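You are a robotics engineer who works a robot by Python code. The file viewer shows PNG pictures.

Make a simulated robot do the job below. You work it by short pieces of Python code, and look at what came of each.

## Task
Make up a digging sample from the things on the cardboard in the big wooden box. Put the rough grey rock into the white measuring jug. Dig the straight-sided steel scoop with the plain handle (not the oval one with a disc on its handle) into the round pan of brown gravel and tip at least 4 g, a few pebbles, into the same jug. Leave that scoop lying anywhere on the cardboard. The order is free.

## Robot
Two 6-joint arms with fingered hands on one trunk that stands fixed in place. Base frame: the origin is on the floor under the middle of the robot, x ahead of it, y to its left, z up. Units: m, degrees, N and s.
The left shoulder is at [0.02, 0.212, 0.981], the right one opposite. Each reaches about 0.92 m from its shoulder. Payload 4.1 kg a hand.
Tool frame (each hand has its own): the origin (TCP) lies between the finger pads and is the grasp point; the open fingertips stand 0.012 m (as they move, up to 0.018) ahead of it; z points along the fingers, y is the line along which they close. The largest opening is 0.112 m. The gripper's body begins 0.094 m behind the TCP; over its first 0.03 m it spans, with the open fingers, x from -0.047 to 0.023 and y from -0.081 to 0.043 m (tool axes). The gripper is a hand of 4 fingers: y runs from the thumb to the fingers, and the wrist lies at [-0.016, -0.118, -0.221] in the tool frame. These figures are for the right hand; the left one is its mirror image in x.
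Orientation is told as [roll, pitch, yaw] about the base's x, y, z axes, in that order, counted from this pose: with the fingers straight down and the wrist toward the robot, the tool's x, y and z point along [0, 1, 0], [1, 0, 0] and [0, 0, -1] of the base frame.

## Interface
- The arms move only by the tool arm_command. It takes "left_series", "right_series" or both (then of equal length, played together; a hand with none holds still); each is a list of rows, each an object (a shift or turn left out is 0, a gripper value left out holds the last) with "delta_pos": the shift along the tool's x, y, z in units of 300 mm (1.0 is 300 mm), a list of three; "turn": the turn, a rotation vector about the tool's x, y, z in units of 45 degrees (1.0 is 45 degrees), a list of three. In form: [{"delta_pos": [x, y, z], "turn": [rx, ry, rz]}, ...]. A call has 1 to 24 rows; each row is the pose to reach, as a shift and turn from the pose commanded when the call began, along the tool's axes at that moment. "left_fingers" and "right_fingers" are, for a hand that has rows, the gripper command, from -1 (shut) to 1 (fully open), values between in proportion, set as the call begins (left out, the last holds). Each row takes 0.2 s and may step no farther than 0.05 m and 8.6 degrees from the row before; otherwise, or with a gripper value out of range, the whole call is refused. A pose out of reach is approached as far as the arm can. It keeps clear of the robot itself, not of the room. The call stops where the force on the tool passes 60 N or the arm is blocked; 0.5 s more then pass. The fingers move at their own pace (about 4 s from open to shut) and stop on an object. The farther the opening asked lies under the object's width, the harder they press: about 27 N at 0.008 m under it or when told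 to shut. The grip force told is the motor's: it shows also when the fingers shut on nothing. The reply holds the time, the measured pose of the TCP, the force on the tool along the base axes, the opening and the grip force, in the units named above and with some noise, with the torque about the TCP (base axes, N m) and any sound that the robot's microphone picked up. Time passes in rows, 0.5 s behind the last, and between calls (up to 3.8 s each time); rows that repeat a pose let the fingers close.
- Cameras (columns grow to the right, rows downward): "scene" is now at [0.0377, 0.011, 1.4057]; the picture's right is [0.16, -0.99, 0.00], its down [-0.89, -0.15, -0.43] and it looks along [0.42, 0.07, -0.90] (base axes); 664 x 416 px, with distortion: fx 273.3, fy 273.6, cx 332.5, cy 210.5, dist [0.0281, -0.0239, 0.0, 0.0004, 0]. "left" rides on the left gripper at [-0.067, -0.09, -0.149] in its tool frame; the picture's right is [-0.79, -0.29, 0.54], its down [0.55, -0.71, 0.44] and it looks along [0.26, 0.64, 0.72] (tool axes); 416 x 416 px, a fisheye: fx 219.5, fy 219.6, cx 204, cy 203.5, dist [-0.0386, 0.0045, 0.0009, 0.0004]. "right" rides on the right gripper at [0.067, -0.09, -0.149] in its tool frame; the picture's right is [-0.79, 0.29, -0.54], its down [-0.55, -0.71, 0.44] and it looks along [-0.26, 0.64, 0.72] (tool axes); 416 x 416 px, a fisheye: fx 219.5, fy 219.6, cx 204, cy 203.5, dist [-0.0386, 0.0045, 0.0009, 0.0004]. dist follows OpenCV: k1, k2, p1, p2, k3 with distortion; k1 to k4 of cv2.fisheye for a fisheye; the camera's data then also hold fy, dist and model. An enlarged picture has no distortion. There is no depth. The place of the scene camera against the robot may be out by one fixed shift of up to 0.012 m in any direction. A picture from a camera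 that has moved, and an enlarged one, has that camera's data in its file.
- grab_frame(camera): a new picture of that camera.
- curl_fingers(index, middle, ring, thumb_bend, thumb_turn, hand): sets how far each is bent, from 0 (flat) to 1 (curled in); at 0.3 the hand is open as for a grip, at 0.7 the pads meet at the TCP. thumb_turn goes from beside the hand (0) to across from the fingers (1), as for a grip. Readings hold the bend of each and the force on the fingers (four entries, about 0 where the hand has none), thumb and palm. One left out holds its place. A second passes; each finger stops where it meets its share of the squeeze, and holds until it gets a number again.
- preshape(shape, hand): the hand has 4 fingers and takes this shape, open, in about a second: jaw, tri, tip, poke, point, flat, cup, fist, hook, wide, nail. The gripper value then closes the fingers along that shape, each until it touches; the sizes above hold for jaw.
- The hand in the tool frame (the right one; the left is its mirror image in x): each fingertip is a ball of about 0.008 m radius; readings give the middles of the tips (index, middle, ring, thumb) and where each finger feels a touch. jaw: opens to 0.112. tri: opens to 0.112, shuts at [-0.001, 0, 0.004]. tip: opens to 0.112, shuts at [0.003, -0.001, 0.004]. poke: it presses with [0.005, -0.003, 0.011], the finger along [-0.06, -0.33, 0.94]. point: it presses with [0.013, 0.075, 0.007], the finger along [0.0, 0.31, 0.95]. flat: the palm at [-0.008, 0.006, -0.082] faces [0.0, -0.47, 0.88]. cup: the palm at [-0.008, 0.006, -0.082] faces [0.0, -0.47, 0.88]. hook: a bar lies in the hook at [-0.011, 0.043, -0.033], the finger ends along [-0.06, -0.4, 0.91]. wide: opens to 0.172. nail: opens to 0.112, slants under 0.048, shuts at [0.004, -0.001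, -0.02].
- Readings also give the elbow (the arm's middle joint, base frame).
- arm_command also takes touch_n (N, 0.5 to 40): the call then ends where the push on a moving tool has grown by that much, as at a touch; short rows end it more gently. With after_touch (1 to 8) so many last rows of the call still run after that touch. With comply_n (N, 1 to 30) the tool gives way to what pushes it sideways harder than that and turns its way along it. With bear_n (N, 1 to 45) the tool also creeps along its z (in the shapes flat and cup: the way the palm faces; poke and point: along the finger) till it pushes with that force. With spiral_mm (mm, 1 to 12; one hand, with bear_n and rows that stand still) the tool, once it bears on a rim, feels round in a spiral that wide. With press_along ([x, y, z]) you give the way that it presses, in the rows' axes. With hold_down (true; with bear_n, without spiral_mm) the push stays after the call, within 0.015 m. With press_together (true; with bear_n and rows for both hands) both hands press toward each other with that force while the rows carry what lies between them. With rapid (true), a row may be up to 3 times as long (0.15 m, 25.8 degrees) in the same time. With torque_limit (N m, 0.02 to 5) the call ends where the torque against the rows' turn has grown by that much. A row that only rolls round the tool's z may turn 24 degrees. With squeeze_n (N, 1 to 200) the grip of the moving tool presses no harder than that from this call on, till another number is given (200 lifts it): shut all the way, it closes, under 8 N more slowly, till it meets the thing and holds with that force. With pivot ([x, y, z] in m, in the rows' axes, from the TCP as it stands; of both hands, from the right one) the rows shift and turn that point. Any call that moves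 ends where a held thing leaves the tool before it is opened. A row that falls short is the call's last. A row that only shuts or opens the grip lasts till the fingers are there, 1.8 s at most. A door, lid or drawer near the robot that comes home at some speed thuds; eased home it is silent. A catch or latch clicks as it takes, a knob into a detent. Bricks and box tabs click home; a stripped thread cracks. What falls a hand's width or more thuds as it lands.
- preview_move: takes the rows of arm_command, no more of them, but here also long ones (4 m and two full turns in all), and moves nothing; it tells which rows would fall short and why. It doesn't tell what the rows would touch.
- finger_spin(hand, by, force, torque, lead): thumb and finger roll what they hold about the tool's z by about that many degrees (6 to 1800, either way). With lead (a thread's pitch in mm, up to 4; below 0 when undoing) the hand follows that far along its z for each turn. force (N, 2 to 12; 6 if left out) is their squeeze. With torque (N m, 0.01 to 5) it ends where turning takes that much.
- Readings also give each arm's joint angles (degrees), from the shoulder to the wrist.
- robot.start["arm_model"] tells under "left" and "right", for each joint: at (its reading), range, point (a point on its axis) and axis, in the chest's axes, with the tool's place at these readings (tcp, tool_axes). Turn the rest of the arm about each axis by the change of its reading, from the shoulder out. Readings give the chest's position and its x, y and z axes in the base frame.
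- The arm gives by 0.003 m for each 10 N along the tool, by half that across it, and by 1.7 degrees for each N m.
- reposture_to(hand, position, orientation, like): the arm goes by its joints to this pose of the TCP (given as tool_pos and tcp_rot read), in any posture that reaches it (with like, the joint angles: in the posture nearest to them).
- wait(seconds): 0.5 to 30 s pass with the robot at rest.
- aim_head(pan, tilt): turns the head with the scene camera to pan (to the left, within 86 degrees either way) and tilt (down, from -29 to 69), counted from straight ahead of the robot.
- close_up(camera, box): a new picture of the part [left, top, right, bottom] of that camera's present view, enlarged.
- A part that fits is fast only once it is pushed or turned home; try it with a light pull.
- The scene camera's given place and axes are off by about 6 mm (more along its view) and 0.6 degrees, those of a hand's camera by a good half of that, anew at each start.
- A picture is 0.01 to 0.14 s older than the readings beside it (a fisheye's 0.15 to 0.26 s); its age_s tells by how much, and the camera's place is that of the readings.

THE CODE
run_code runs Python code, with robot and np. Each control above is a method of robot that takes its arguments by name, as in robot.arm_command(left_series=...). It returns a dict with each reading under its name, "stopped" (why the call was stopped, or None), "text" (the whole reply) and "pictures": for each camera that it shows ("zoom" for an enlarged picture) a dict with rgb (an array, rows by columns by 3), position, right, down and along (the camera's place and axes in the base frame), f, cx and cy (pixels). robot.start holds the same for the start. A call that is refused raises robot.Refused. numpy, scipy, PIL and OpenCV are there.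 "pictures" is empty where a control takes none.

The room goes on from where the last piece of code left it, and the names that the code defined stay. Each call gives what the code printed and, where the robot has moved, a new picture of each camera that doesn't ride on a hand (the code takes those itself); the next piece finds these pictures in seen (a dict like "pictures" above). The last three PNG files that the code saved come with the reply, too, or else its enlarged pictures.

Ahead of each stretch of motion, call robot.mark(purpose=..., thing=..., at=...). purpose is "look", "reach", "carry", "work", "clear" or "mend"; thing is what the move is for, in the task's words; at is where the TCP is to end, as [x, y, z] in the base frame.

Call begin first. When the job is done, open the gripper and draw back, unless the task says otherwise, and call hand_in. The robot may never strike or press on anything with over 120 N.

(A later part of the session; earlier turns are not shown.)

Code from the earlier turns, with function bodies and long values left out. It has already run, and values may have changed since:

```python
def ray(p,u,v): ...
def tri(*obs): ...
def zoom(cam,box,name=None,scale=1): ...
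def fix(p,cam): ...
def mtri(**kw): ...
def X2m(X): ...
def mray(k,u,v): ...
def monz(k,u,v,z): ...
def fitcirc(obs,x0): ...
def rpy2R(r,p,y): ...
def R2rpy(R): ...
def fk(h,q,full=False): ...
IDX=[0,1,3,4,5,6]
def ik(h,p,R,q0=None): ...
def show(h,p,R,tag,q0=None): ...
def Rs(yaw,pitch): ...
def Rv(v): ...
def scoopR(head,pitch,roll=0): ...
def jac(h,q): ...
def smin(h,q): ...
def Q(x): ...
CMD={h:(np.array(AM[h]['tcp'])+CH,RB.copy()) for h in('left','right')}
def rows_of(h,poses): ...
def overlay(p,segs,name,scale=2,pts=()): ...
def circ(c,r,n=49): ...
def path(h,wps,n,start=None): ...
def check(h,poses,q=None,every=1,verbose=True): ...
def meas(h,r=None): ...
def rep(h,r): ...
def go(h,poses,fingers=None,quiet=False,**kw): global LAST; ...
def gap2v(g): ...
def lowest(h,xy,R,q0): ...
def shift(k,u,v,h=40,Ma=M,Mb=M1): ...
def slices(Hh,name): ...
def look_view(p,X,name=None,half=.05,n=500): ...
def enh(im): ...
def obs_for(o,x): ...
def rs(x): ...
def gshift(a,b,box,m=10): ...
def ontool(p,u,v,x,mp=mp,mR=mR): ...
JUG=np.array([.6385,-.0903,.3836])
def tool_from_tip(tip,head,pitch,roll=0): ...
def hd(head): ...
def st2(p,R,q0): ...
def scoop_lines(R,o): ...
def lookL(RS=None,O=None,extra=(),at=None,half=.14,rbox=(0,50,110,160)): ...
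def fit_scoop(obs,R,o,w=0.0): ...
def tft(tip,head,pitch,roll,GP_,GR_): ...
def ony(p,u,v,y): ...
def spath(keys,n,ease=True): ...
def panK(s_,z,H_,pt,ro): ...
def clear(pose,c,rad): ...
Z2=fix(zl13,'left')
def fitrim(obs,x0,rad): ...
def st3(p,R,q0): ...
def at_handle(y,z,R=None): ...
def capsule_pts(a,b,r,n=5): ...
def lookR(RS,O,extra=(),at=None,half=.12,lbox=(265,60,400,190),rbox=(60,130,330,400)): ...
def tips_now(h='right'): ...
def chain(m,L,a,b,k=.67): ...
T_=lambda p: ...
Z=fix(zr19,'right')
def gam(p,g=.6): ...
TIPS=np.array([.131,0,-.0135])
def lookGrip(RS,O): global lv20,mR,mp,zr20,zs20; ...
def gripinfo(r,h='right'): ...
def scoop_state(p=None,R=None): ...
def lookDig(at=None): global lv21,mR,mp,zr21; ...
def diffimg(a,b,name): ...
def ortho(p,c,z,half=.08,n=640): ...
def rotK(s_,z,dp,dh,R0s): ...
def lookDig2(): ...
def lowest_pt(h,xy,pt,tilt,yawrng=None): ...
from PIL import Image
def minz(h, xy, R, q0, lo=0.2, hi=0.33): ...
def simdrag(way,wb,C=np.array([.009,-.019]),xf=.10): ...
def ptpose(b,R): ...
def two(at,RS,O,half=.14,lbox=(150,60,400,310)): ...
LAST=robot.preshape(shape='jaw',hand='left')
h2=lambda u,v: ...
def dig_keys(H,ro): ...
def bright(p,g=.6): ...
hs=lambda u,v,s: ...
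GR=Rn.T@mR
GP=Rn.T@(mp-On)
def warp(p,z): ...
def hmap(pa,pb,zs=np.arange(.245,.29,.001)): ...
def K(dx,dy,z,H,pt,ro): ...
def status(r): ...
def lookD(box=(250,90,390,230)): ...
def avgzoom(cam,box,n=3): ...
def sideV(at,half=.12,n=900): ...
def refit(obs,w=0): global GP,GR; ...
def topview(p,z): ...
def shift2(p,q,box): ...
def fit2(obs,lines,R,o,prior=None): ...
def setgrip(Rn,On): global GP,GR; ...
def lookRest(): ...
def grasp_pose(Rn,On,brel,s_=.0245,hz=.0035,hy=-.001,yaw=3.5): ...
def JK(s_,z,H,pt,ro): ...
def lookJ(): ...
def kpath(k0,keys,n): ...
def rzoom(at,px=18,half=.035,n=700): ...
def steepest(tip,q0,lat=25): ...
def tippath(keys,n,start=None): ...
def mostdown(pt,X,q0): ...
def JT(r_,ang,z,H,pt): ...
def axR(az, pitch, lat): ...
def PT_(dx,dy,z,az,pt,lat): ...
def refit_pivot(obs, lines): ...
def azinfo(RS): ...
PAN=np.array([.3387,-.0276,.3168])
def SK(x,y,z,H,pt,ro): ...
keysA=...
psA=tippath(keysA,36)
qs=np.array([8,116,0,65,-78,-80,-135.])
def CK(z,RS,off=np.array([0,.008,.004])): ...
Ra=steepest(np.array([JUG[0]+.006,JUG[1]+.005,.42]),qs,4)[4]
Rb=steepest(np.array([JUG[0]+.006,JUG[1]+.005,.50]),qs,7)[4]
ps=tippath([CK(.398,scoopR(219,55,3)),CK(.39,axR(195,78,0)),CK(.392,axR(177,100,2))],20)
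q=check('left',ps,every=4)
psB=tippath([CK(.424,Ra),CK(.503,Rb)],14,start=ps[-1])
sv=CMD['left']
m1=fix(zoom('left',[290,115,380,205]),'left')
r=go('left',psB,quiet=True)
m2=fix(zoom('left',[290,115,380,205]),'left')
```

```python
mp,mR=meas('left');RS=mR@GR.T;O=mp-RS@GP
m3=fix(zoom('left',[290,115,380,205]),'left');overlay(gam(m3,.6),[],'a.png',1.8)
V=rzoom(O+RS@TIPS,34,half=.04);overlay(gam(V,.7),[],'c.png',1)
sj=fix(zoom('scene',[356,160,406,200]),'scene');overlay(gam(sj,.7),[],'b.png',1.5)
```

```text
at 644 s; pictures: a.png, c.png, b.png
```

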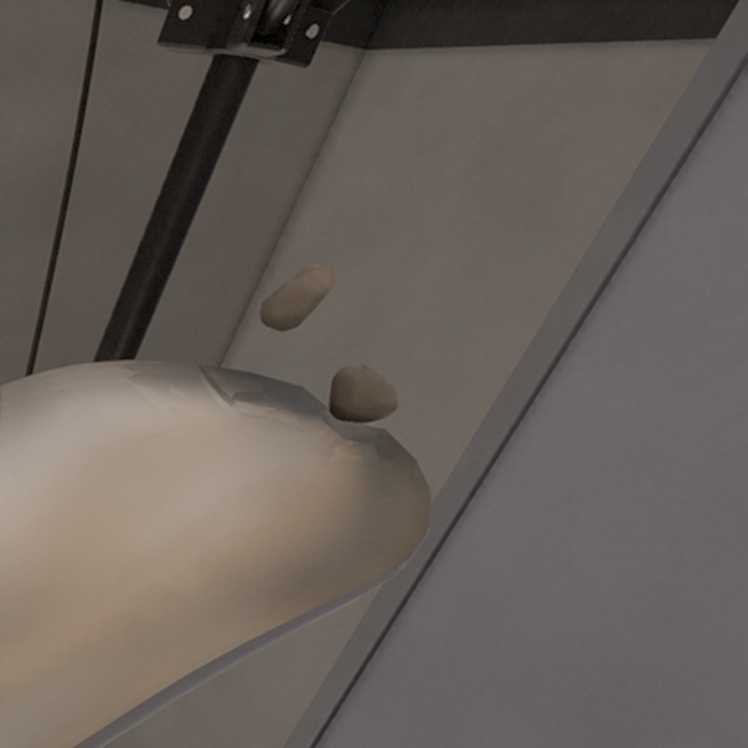

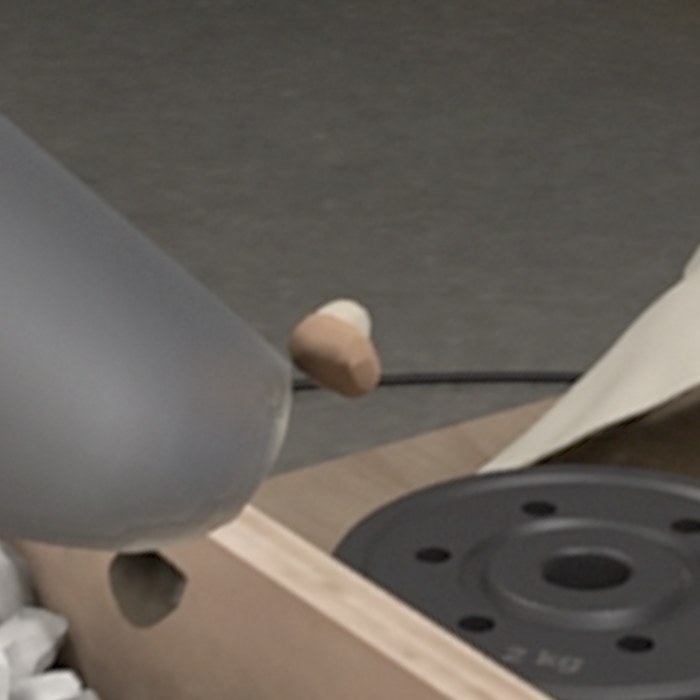

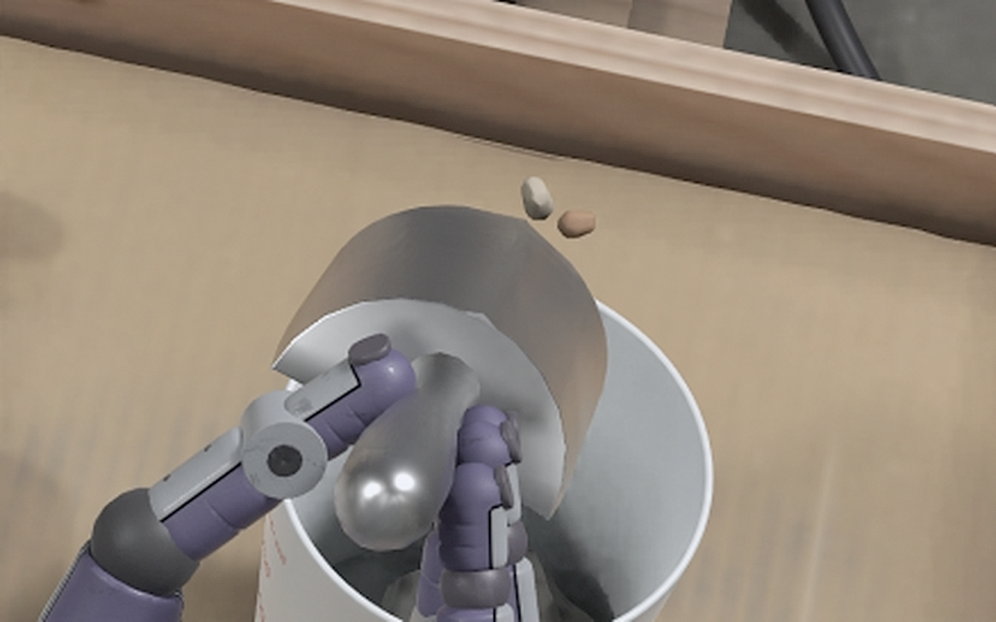

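```python
REST={}
for n_,ob in(('orange',((sj,*hs(577,223,1.5)),(V,336,355))),('cream',((sj,*hs(537,198,1.5)),(V,338,335))),('float',((m3,*hs(297,297,1.8)),(V,147,585)))):
    X_,e=tri(*ob);REST[n_]=(X_-O)@RS;print(n_,X_,e,np.round(REST[n_]*1000,1))
overlay(gam(V,.7),scoop_lines(RS,O),'c.png',1);overlay(gam(sj,.7),scoop_lines(RS,O),'b.png',1.5);overlay(gam(m3,.6),scoop_lines(RS,O),'a.png',1.8)
q0=np.array(LAST['left_joint angles'],float)
for r_,z,H,pt in((-.04,.37,180,90),(-.04,.365,185,88),(-.04,.37,175,95),(-.04,.37,200,85)):
    k=JT(r_,H,z,H,pt);po=(k[0]+k[1]@(GP-TIPS),k[1]@GR);print(r_,z,H,pt,st2(*po,qs),clear(po,JUG,.057))
```

```text
orange [ 0.6357 -0.0911  0.5048] [0.7, 0.7] [124.7   8.  -14.3]
cream [ 0.6436 -0.081   0.5018] [0.4, 0.4] [130.9  -3.6 -13.8]
float [ 0.6179 -0.078   0.4768] [0.6, 0.6] [128.4   4.7  21.1]
-0.04 0.37 180 90   110 63 -30 -64 -102 0.09 12.0
-0.04 0.365 185 88   111 61 -22 -62 -102 0.09 11.3
-0.04 0.37 175 95   113 62 -40 -68 -104 0.08 12.1
-0.04 0.37 200 85     112 56 1 -60 -106 0.08 10.8
at 644 s; pictures: c.png, b.png, a.png
```

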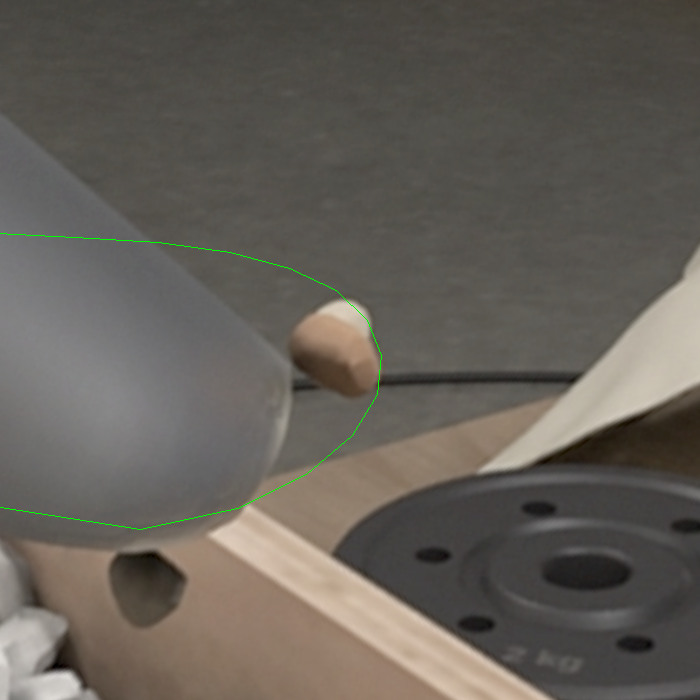

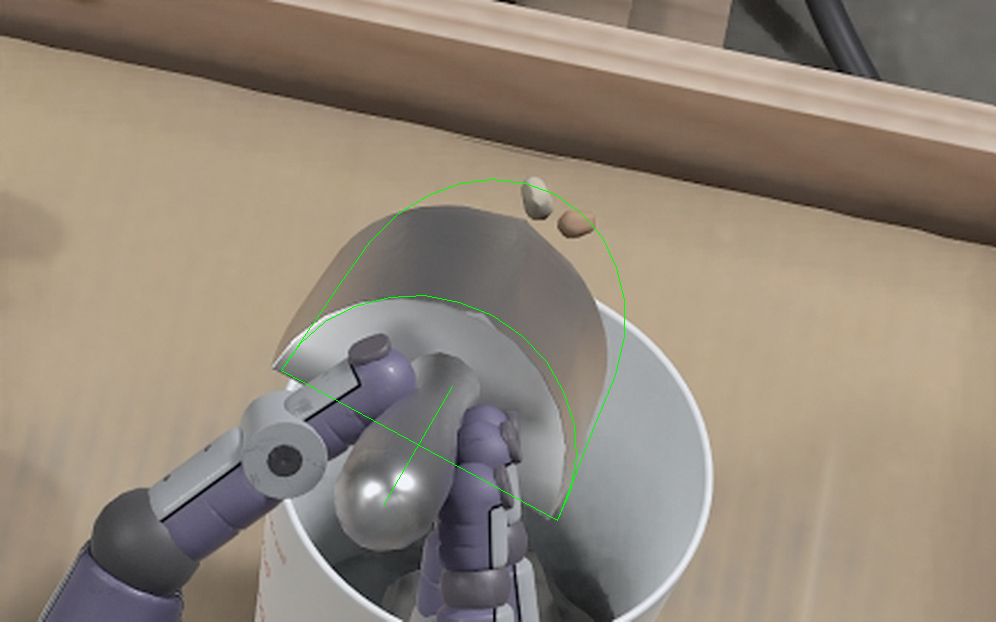

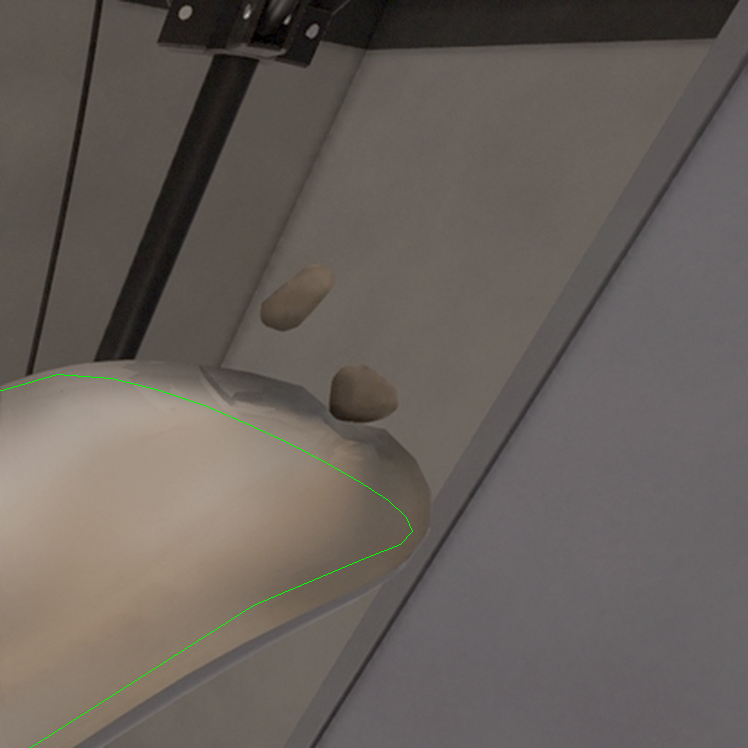

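```python
tE=np.array([JUG[0]+.014,JUG[1]-.004,.555]);o=steepest(tE,qs,6);print(o[:4])
ps=tippath([(tE+[0,0,.002],o[4])],6);pe,Re=ps[-1];sh=np.array([0,0,.03])-hd(155)*.004
ps+=[(pe+sh,Re),(pe,Re),(pe+sh,Re),(pe,Re),(pe,Re)];check('left',ps,every=3)
r=go('left',ps,quiet=True,rapid=True);status(r)
mp,mR=meas('left');RS=mR@GR.T;O=mp-RS@GP
sj=fix(zoom('scene',[356,155,406,195]),'scene');overlay(gam(sj,.7),[],'b.png',1.2)
V=rzoom(O+RS@TIPS,34,half=.04,n=500);overlay(gam(V,.7),[],'c.png',1)
m3=fix(zoom('left',[290,115,380,205]),'left');overlay(gam(m3,.6),[],'a.png',1.5)
```

```text
(True, array([  12.,  117.,   65.,  -86.,  -99., -144.]), 'pitch 146 lateral 5', 'open side to 156')
0 [ 0.519 -0.053  0.595] [ 133.   14. -109.] [  15.  117.   67.  -87.  -94. -141.] e0.0 dq1 s0.068 step 0.004 0.8
3 [ 0.518 -0.057  0.617] [ 139.   13. -107.] [  13.  117.   66.  -86.  -98. -143.] e0.0 dq1 s0.067 step 0.008 1.9
6 [ 0.521 -0.06   0.657] [ 141.   12. -106.] [  10.  111.   75.  -84. -100. -148.] e0.0 dq9 s0.080 step 0.030 0.0
9 [ 0.518 -0.059  0.627] [ 141.   12. -106.] [  12.  117.   65.  -86.  -99. -144.] e0.0 dq9 s0.066 step 0.030 0.0
10 [ 0.518 -0.059  0.627] [ 141.   12. -106.] [  12.  117.   65.  -86.  -99. -144.] e0.0 dq0 s0.066 step 0.000 0.0
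err mm [-0.1 -2.5  0.6] deg 0.3
stop None | tip rel [313.7 -68.4 557.3] [ 346.4   33.8 -174.2] F [-0.4, 0.0, -0.9] None M(scoop) [-0.04 -0.07 -0.02] gap 0.0089 None
   forces [12.7, 5.6, 2.0, 0.0, 20.0, 0.1] touch [[-0.008, 0.0082, 0.0041], [0.011, 0.0069, 0.0036], [0.0301, 0.0067, -0.0012], [0.0011, -0.0097, 0.0047]]
at 651 s; pictures: scene, b.png, c.png, a.png
```

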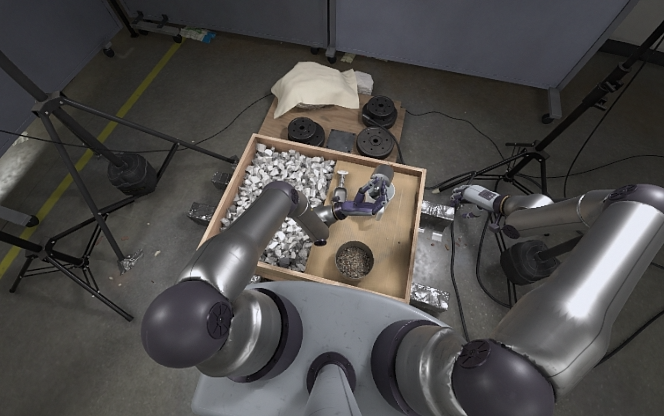

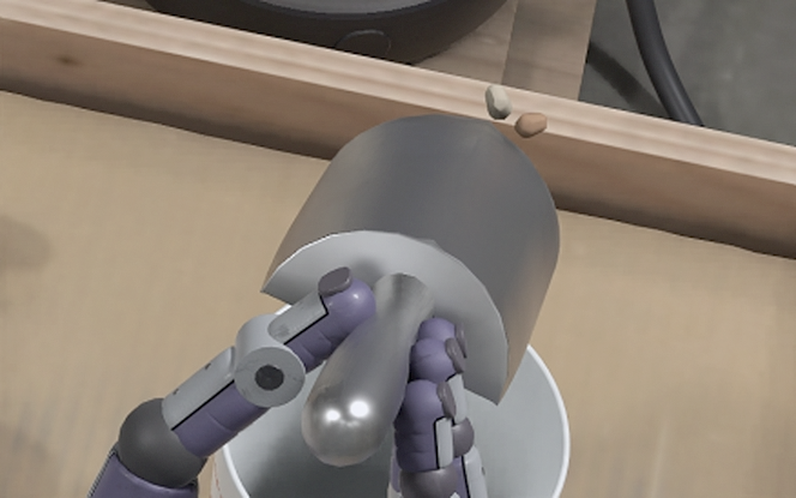

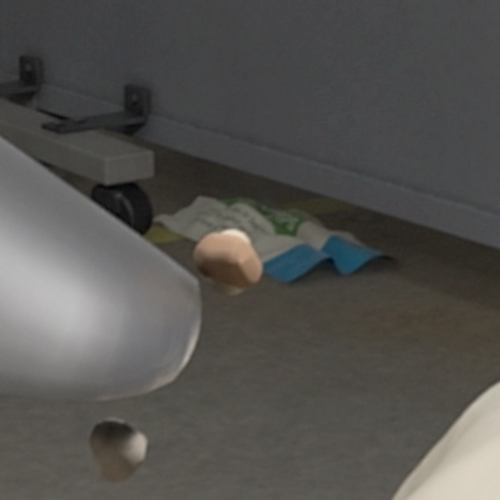

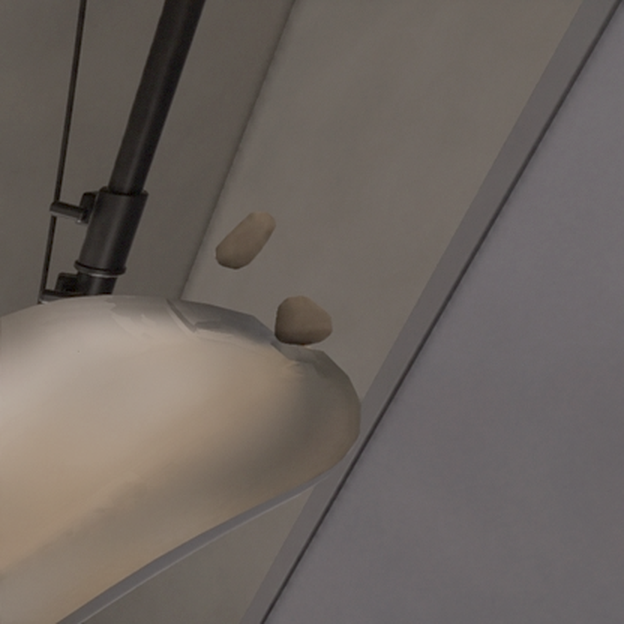

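```python
import inspect
L=fix(robot.grab_frame(camera='left')['pictures']['left'],'left');overlay(gam(L,.7),[circ(JUG,.0596),circ(PAN,.077)],'a.png',2)
S=fix(zoom('scene',[300,150,440,290]),'scene');overlay(gam(S,.7),[],'b.png',1.5)
R_=fix(robot.grab_frame(camera='right')['pictures']['right'],'right');overlay(gam(R_,.7),[],'c.png',2)
```

```text
at 656 s; pictures: a.png, b.png, c.png
```

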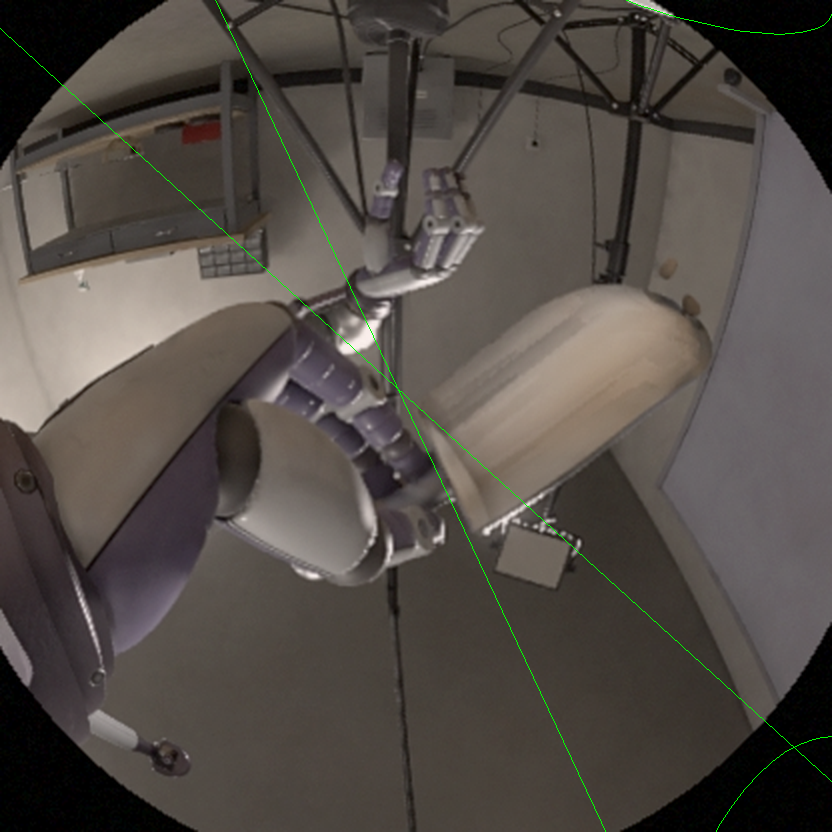

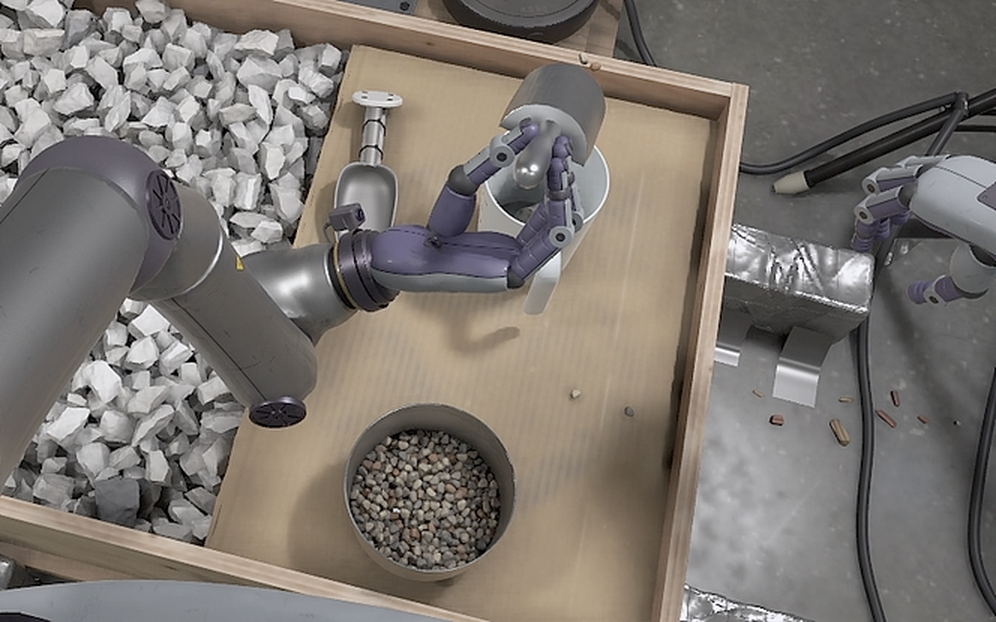

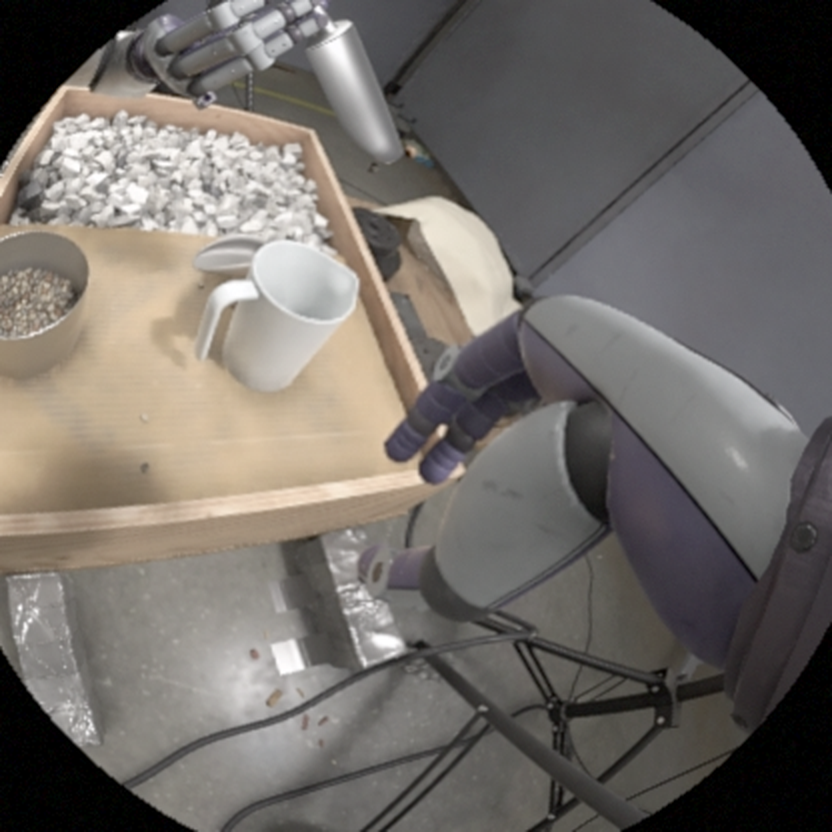

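```python
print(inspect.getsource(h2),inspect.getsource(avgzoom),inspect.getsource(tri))
for u,v in((575,394),(629,411)):
    print(h2(S,(u+.5)/1.5-.5,(v+.5)/1.5-.5,.24))
Z=fix(zoom('right',[0,100,220,270]),'right');overlay(gam(Z,.8),[],'a.png',2.5)
Z2=fix(zoom('scene',[350,160,410,220]),'scene');overlay(gam(Z2,.8),[],'b.png',1.7)
Z3=fix(zoom('scene',[290,220,400,300]),'scene');overlay(gam(Z3,.8),[],'c.png',1.7)
```

```text
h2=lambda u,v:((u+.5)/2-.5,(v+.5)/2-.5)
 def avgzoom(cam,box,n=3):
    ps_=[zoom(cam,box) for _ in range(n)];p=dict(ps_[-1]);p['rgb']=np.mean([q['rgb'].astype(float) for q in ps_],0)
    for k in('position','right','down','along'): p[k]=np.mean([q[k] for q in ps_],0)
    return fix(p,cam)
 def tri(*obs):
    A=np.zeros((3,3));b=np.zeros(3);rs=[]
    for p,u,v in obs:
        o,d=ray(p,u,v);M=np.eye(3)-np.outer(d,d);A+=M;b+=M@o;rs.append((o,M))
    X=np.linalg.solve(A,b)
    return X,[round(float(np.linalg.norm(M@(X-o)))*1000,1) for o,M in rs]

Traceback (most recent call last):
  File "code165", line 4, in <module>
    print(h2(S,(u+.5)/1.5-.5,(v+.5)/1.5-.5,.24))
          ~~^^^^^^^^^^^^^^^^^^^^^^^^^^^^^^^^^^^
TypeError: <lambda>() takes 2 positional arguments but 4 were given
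at 656 s; pictures: none, as the robot has not moved
```

```python
def onz(p,u,v,z):
    o,d=ray(p,u,v);return o+d*(z-o[2])/d[2]
for (u,v),(a,b) in zip(((575,394),(629,411)),((143,417),(145,468))):
    print(onz(S,*hs(u,v,1.5),.24),tri((S,*hs(u,v,1.5)),(R_,*hs(a,b,2))))
Z=fix(zoom('right',[0,100,220,270]),'right');overlay(gam(Z,.8),[],'a.png',2.5)
Z2=fix(zoom('scene',[350,160,410,220]),'scene');overlay(gam(Z2,.8),[],'b.png',1.7)
Z3=fix(zoom('scene',[290,220,400,300]),'scene');overlay(gam(Z3,.8),[],'c.png',1.7)
```

```text
[ 0.4787 -0.1597  0.24  ] (array([ 0.4755, -0.1594,  0.2447]), [1.4, 1.4])
[ 0.4706 -0.2144  0.24  ] (array([ 0.4683, -0.2145,  0.2419]), [1.6, 1.6])
at 660 s; pictures: a.png, b.png, c.png
```

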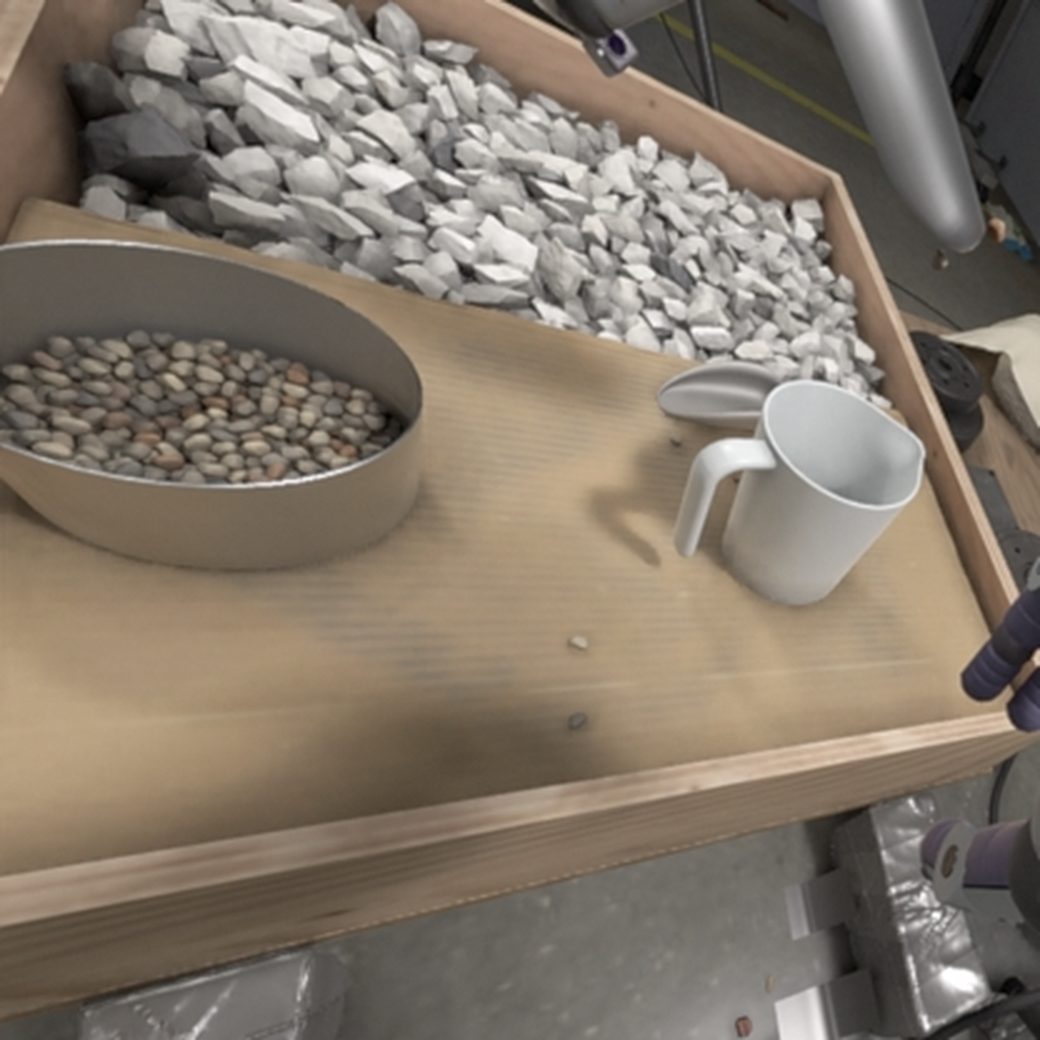

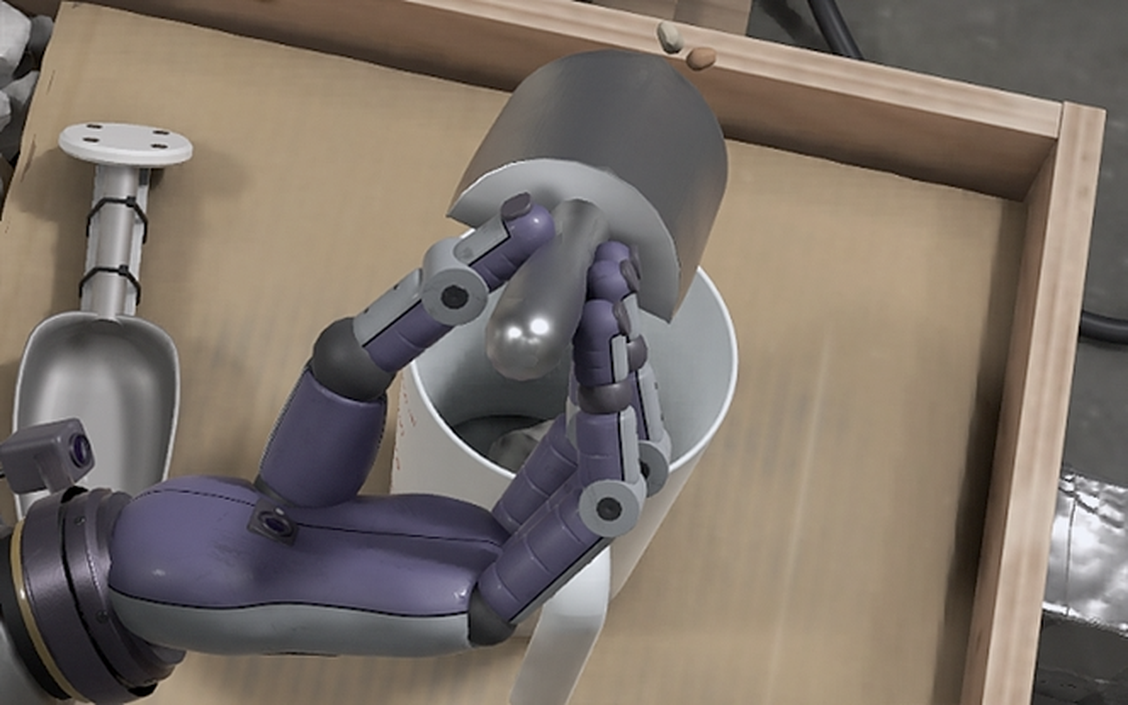

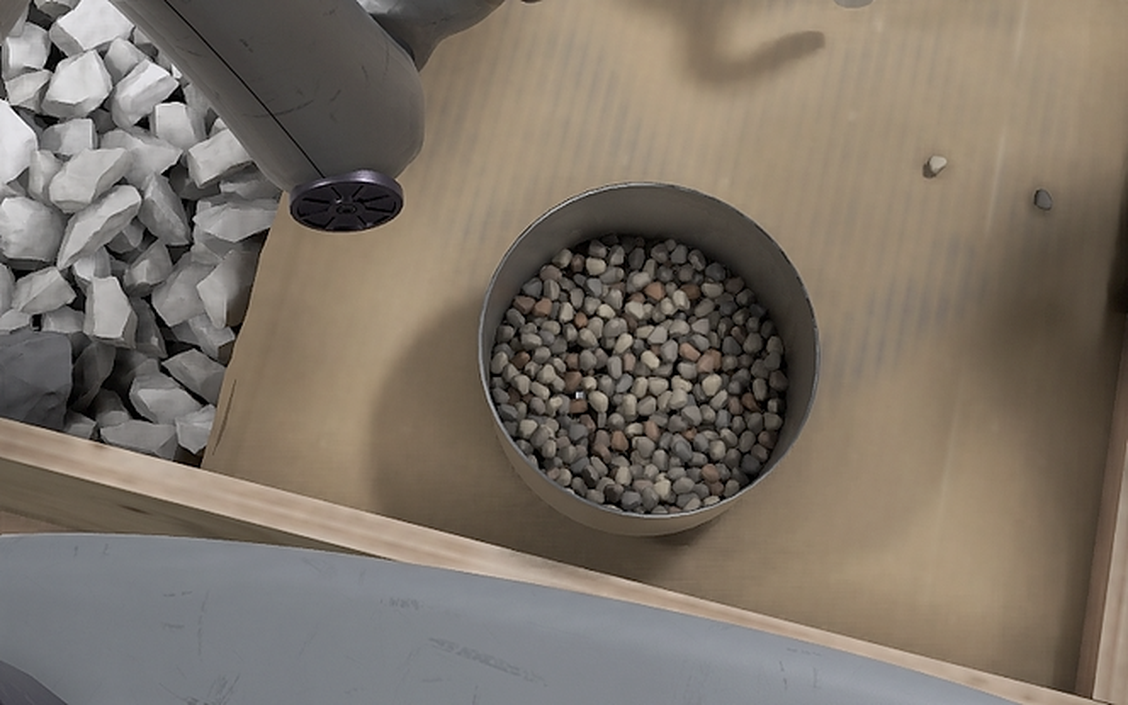

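```python
def tipkey_from_tcp(p,RS): return (np.array(p)+RS@(TIPS-GP),RS)
keys=[tipkey_from_tcp((.555,-.07,.605),axR(163,112,7)),tipkey_from_tcp((.60,-.09,.59),axR(172,62,5)),tipkey_from_tcp((.635,-.11,.575),scoopR(187,8,0))]
poses=tippath(keys,24)
q=check('left',poses)
p,R=poses[-1];cam=p+R@np.array([-.067,-.09,-.149]);print('cam',cam,np.hypot(*(cam-JUG)[:2]))
d=np.array([*JUG[:2],.24])-cam;d/=np.linalg.norm(d);dt=R.T@d;print(dt@[-.79,-.29,.54],dt@[.55,-.71,.44],dt@[.26,.64,.72])
print(robot.preview_move(left_series=rows_of('left',poses))['text'])
```

```text
0 [ 0.519 -0.059  0.625] [ 139.   13. -107.] [  12.  116.   68.  -85.  -98. -144.] e0.0 dq2 s0.070 step 0.003 1.9
1 [ 0.522 -0.059  0.622] [ 136.   13. -107.] [  12.  114.   71.  -83.  -97. -144.] e0.0 dq3 s0.075 step 0.004 2.9
2 [ 0.526 -0.06   0.618] [ 132.   13. -107.] [  11.  113.   75.  -81.  -95. -143.] e0.0 dq4 s0.080 step 0.005 3.7
3 [ 0.53  -0.061  0.613] [ 128.   14. -108.] [  10.  111.   79.  -78.  -93. -142.] e0.0 dq4 s0.086 step 0.007 4.5
4 [ 0.536 -0.062  0.609] [ 122.   14. -109.] [   9.  108.   83.  -74.  -91. -141.] e0.0 dq4 s0.092 step 0.007 5.3
5 [ 0.542 -0.065  0.605] [ 116.   14. -109.] [   7.  106.   87.  -69.  -88. -139.] e0.0 dq5 s0.097 step 0.008 5.9
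6 [ 0.55  -0.068  0.604] [ 109.   14. -110.] [   5.  102.   92.  -64.  -85. -135.] e0.0 dq6 s0.101 step 0.009 6.5
7 [ 0.559 -0.072  0.606] [ 102.   14. -111.] [   2.   99.   96.  -57.  -82. -131.] e0.0 dq6 s0.104 step 0.010 7.0
8 [ 0.567 -0.078  0.608] [  95.   13. -111.] [  -2.   95.   99.  -50.  -78. -126.] e0.0 dq7 s0.106 step 0.010 7.7
9 [ 0.573 -0.083  0.608] [  86.   12. -111.] [  -6.   92.  101.  -43.  -73. -119.] e0.0 dq7 s0.108 step 0.008 8.3
10 [ 0.579 -0.088  0.606] [  78.   11. -110.] [ -10.   89.  102.  -36.  -67. -113.] e0.0 dq7 s0.109 step 0.008 8.6
11 [ 0.586 -0.09   0.602] [  70.   10. -108.] [ -13.   87.  101.  -31.  -59. -105.] e0.0 dq8 s0.107 step 0.008 8.7
12 [ 0.593 -0.091  0.596] [  62.    8. -107.] [-15.  85.  99. -29. -51. -97.] e0.0 dq9 s0.099 step 0.009 8.6
13 [ 0.602 -0.09   0.589] [  54.    6. -105.] [-15.  84.  95. -30. -42. -88.] e0.0 dq9 s0.086 step 0.012 8.2
14 [ 0.611 -0.089  0.583] [  47.    4. -104.] [-15.  84.  90. -35. -33. -76.] e0.0 dq12 s0.070 step 0.011 7.9
15 [ 0.619 -0.09   0.578] [  40.    2. -102.] [-15.  84.  86. -43. -26. -61.] e0.0 dq15 s0.053 step 0.009 7.6
16 [ 0.625 -0.092  0.576] [  33.    1. -100.] [-13.  85.  81. -58. -21. -42.] e0.0 dq20 s0.038 step 0.007 7.2
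17 [ 0.63  -0.095  0.574] [ 27.  -1. -98.] [-11.  86.  76. -80. -18. -16.] e0.0 dq26 s0.026 step 0.006 6.8
18 [ 0.633 -0.099  0.573] [ 21.  -2. -96.] [  -8.   89.   68. -110.  -20.   16.] e0.0 dq32 s0.020 step 0.005 6.2
19 [ 0.635 -0.102  0.573] [ 16.  -3. -94.] [  -6.   92.   56. -132.  -27.   42.] e0.0 dq26 s0.024 step 0.004 5.5
20 [ 0.635 -0.104  0.574] [ 11.  -4. -92.] [  -5.   96.   45. -143.  -35.   58.] e0.0 dq16 s0.026 step 0.003 4.8
21 [ 0.636 -0.107  0.574] [  7.  -4. -91.] [  -5.  101.   31. -149.  -44.   69.] e0.0 dq14 s0.015 step 0.002 4.0
22 [ 0.635 -0.109  0.575] [  5.  -5. -90.] [  -5.  106.   20. -152.  -51.   76.] e2.9 dq11 s0.000 step 0.002 3.1
23 [ 0.635 -0.11   0.575] [  3.  -5. -89.] [  -5.  106.   20. -152.  -52.   77.] e5.8 dq1 s0.000 step 0.001 2.0
cam [ 0.5586 -0.0089  0.7119] 0.11404465337257559
0.42106039607283074 0.43928105069539986 0.7953075214413741
left hand would fall short: row 24 (row 24: the arm is stretched; short by 0.003 m and 3.0 degrees; no clear posture reaches the last pose from here; it does with the tool turned by [0.0, -15.0, 1.0] degrees about the base axes)
left fingertips at the last pose, as now bent (base frame): [[0.629, -0.122, 0.57], [0.647, -0.122, 0.569], [0.666, -0.122, 0.575], [0.635, -0.096, 0.569]]
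at 664 s; pictures: scene
```

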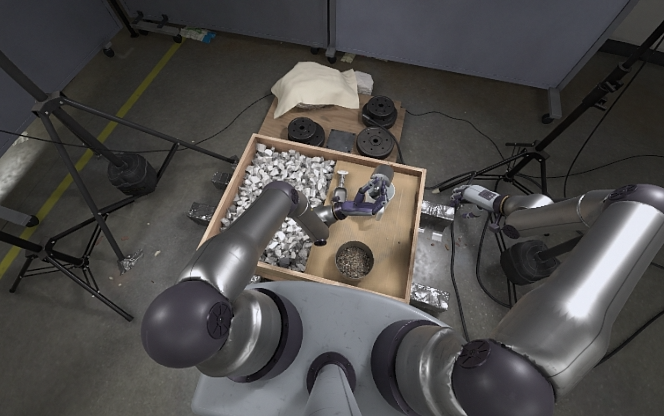

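```python
def simpath(h,poses,q):
    q=np.array(q,float);es=[];dq=[];sm=[];qs=[]
    for p,R in poses:
        q2,e=ik(h,p,R,q);es.append(e);dq.append(abs(q2-q).max());sm.append(smin(h,q2));q=q2;qs.append(q2)
    return max(es),max(dq),min(sm),q,np.array(qs)
q0=np.array(LAST['left_joint angles'],float)
res=[]
for H in(185,200,215,230):
  for pt in(10,20,30):
    for ro in(-20,-10,0,10):
      for zc in(.66,.74,.8):
        RS=scoopR(H,pt,ro);R=RS@GR
        dd=.057+.12*(zc-.384);cam=np.array([JUG[0]-dd*.85,JUG[1]+dd*.53,zc])
        p=cam-R@np.array([-.067,-.09,-.149])
        d=np.array([*JUG[:2],.24])-cam;d/=np.linalg.norm(d);dt=R.T@d;a,b,c=dt@[-.79,-.29,.54],dt@[.55,-.71,.44],dt@[.26,.64,.72]
        th=np.arccos(c);rr=219.5*th*(1-.0386*th**2);u=204+rr*a/np.hypot(a,b);v=203+rr*b/np.hypot(a,b)
        if u>390 or v>390: continue
        mid=tipkey_from_tcp(CMD['left'][0]*.6+p*.4,axR(165,95,6))
        ps=tippath([mid,tipkey_from_tcp(p,RS)],14)
        e,dq,sm,q,qs=simpath('left',ps,q0)
        if e<.3: res.append((round(sm,3),round(dq),H,pt,ro,zc,np.round(p,3),round(u),round(v),np.round(q[IDX])))
for r in sorted(res,key=lambda r:-r[0])[:25]: print(r)
for H,pt in((230,25),(215,25),(200,25),(200,40),(180,40)):
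    tip=PAN+hd(H-180)*.06+[0,0,0.0];p,R=tool_from_tip(tip,H,pt);print(H,pt,p,ik('left',p,R,np.array([-5,100,0,60,-130,-30,40.])))
```

```text
(np.float64(0.035), 18, 230, 10, 10, 0.74, array([ 0.697, -0.073,  0.626]), 348, 313, array([-15.,  84.,  68., -29., -14., -10.]))
(np.float64(0.033), 18, 230, 10, 10, 0.8, array([ 0.691, -0.07 ,  0.686]), 349, 315, array([-17.,  76.,  76., -25., -13., -12.]))
(np.float64(0.032), 34, 185, 10, 10, 0.8, array([ 0.624, -0.161,  0.686]), 333, 345, array([ -10.,   87.,   51., -132.,  -44.,   60.]))
(np.float64(0.031), 28, 185, 20, 10, 0.8, array([ 0.642, -0.159,  0.699]), 366, 319, array([ -12.,   82.,   62., -121.,  -34.,   41.]))
(np.float64(0.03), 17, 215, 20, 10, 0.74, array([ 0.698, -0.099,  0.639]), 371, 296, array([-15.,  84.,  68., -50., -15.,  -7.]))
(np.float64(0.03), 17, 215, 20, 10, 0.8, array([ 0.692, -0.095,  0.699]), 372, 297, array([-17.,  76.,  76., -48., -14.,  -7.]))
(np.float64(0.029), 18, 230, 10, 10, 0.66, array([ 0.705, -0.079,  0.546]), 345, 311, array([-12.,  98.,  53., -40., -14.,  -1.]))
(np.float64(0.027), 30, 200, 10, 10, 0.8, array([ 0.654, -0.137,  0.686]), 336, 334, array([ -11.,   82.,   65., -112.,  -28.,   48.]))
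(np.float64(0.027), 22, 215, 10, 10, 0.8, array([ 0.677, -0.106,  0.686]), 341, 324, array([-14.,  78.,  75., -73., -18.,  22.]))
(np.float64(0.026), 29, 185, 20, 10, 0.74, array([ 0.648, -0.163,  0.639]), 364, 320, array([ -10.,   92.,   49., -124.,  -36.,   44.]))
(np.float64(0.026), 22, 215, 10, 10, 0.74, array([ 0.683, -0.109,  0.626]), 340, 323, array([-12.,  86.,  66., -75., -19.,  22.]))
(np.float64(0.026), 15, 230, 20, 10, 0.66, array([ 0.717, -0.064,  0.559]), 375, 284, array([-15.,  96.,  50., -10., -10., -37.]))
(np.float64(0.025), 23, 200, 20, 10, 0.8, array([ 0.671, -0.13 ,  0.699]), 368, 308, array([-14.,  78.,  72., -92., -21.,  23.]))
(np.float64(0.024), 42, 185, 10, 0, 0.8, array([ 0.625, -0.137,  0.665]), 315, 314, array([ -10.,   89.,   44., -149.,  -44.,   75.]))
(np.float64(0.024), 15, 230, 20, 10, 0.74, array([ 0.709, -0.059,  0.639]), 377, 286, array([-18.,  83.,  64.,   0., -11., -45.]))
(np.float64(0.023), 30, 200, 10, 10, 0.74, array([ 0.66 , -0.14 ,  0.626]), 334, 334, array([  -8.,   92.,   53., -116.,  -30.,   51.]))
(np.float64(0.023), 23, 200, 20, 10, 0.74, array([ 0.678, -0.134,  0.639]), 366, 308, array([-12.,  87.,  63., -94., -22.,  24.]))
(np.float64(0.022), 18, 215, 20, 10, 0.66, array([ 0.706, -0.104,  0.559]), 368, 295, array([-12.,  98.,  52., -64., -15.,   4.]))
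(np.float64(0.021), 38, 185, 20, 0, 0.8, array([ 0.647, -0.135,  0.679]), 347, 290, array([ -11.,   83.,   57., -140.,  -31.,   60.]))
(np.float64(0.02), 39, 185, 20, 0, 0.74, array([ 0.654, -0.139,  0.619]), 345, 290, array([ -10.,   94.,   43., -143.,  -34.,   62.]))
(np.float64(0.019), 39, 200, 10, 0, 0.8, array([ 0.649, -0.113,  0.665]), 318, 303, array([  -9.,   83.,   58., -140.,  -28.,   75.]))
(np.float64(0.017), 29, 185, 30, 0, 0.8, array([ 0.667, -0.133,  0.697]), 377, 262, array([ -14.,   79.,   70., -115.,  -18.,   31.]))
(np.float64(0.017), 42, 200, 10, 0, 0.74, array([ 0.655, -0.117,  0.605]), 316, 303, array([  -7.,   94.,   44., -143.,  -31.,   78.]))
(np.float64(0.016), 29, 185, 30, 0, 0.74, array([ 0.673, -0.137,  0.637]), 375, 263, array([ -13.,   87.,   61., -115.,  -19.,   29.]))
(np.float64(0.016), 17, 200, 30, 0, 0.74, array([ 0.695, -0.103,  0.637]), 376, 251, array([-17.,  85.,  67., -64.,  -8.,  -8.]))
230 25 [0.4624 0.1198 0.3995] (array([  5.7185,  97.4817,   0.    , 100.5715,  -5.9475, -57.4843, -61.0876]), 4.869061216468709e-13)
215 25 [0.4963 0.0828 0.3995] (array([  4.6312,  96.8007,   0.    ,  93.6375, -17.722 , -44.3274, -62.3353]), 3.501707496968489e-13)
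200 25 [0.5195 0.0382 0.3995] (array([  2.8154,  97.9572,   0.    ,  85.993 , -34.1543, -33.0946, -56.9346]), 4.923024989664031e-12)
200 40 [0.4952 0.0294 0.4309] (array([ -2.9942,  97.515 ,   0.    ,  98.8441, -15.9685, -54.5578, -79.0105]), 2.8556466982298297e-13)
180 40 [ 0.5052 -0.0276  0.4309] (array([ -3.4199,  97.6479,   0.    ,  92.2705, -36.2332, -41.0528, -75.7873]), 2.7792434790975233e-13)
at 664 s; pictures: none, as the robot has not moved
```

```python
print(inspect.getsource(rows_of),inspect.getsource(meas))
HW=225
tipW=np.array([*(PAN+hd(HW-180)*.052)[:2],PAN[2]+.015])
keys=[(np.array([.565,-.06,.455]),axR(172,105,6)),(np.array([.44,-.02,.385]),axR(200,58,3)),(tipW,scoopR(HW,25,0))]
pl=tippath(keys,24);check('left',pl,every=2)
print([ (clear(p,JUG,.0596),clear(p,PAN,.077)) for p in pl[::2]])
qr=np.array(LAST['right_joint angles'],float);print(qr,CMD['right'][0])
for rpy in((0,-5,45),(0,-15,45),(0,-15,30),(0,-10,60),(0,-20,60)):
  for zc in(.66,.72):
    R=rpy2R(rpy);dd=.057+.1*(zc-.384);cam=np.array([JUG[0]-dd*.6,JUG[1]-dd*.8,zc]);p=cam-R@np.array([.067,-.09,-.149])
    ps=path('right',[(p,R)],12);e,dq,sm,q,qs=simpath('right',ps,qr);print(rpy,zc,np.round(p,3),round(e,1),round(dq),round(sm,3),np.round(q[IDX]))
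```

```text
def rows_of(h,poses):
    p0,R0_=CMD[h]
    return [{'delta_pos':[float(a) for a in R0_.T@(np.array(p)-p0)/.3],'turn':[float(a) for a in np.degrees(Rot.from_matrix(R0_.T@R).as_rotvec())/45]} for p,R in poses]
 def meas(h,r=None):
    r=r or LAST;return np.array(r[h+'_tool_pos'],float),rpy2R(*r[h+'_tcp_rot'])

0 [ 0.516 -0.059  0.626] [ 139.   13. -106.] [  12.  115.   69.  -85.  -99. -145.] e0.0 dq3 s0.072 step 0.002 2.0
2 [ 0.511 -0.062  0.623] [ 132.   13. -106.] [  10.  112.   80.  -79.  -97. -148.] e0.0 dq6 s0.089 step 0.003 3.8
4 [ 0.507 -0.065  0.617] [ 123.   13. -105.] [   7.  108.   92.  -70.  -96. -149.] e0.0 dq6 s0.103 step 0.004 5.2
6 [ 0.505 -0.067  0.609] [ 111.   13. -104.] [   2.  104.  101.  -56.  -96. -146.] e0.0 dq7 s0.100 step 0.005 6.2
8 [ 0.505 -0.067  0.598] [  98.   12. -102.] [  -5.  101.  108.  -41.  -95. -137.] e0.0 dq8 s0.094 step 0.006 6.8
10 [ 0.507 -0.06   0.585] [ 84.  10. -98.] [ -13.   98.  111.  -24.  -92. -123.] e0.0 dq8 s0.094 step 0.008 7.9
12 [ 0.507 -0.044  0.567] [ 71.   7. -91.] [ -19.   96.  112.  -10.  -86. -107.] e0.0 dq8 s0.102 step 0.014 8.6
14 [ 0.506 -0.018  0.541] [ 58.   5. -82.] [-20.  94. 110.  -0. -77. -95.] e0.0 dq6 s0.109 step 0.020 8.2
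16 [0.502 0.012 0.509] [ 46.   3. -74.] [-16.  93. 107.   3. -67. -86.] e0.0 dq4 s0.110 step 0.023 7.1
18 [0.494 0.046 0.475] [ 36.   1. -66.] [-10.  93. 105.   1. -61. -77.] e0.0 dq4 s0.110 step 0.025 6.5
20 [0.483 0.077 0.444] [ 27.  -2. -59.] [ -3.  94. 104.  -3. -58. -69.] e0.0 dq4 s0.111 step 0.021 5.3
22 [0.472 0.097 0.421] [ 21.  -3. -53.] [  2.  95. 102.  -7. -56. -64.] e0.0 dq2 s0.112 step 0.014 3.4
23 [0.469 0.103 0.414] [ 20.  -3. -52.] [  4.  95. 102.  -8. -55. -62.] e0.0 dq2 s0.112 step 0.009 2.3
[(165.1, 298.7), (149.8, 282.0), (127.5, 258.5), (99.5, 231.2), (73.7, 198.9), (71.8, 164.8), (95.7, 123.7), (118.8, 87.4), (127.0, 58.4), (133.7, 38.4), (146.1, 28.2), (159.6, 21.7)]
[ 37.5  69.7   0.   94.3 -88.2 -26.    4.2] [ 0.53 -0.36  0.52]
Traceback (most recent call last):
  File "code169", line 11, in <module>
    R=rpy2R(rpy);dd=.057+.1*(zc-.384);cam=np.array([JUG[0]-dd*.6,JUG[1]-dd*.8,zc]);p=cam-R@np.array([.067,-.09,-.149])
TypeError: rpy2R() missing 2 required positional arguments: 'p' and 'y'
at 664 s; pictures: none, as the robot has not moved
```

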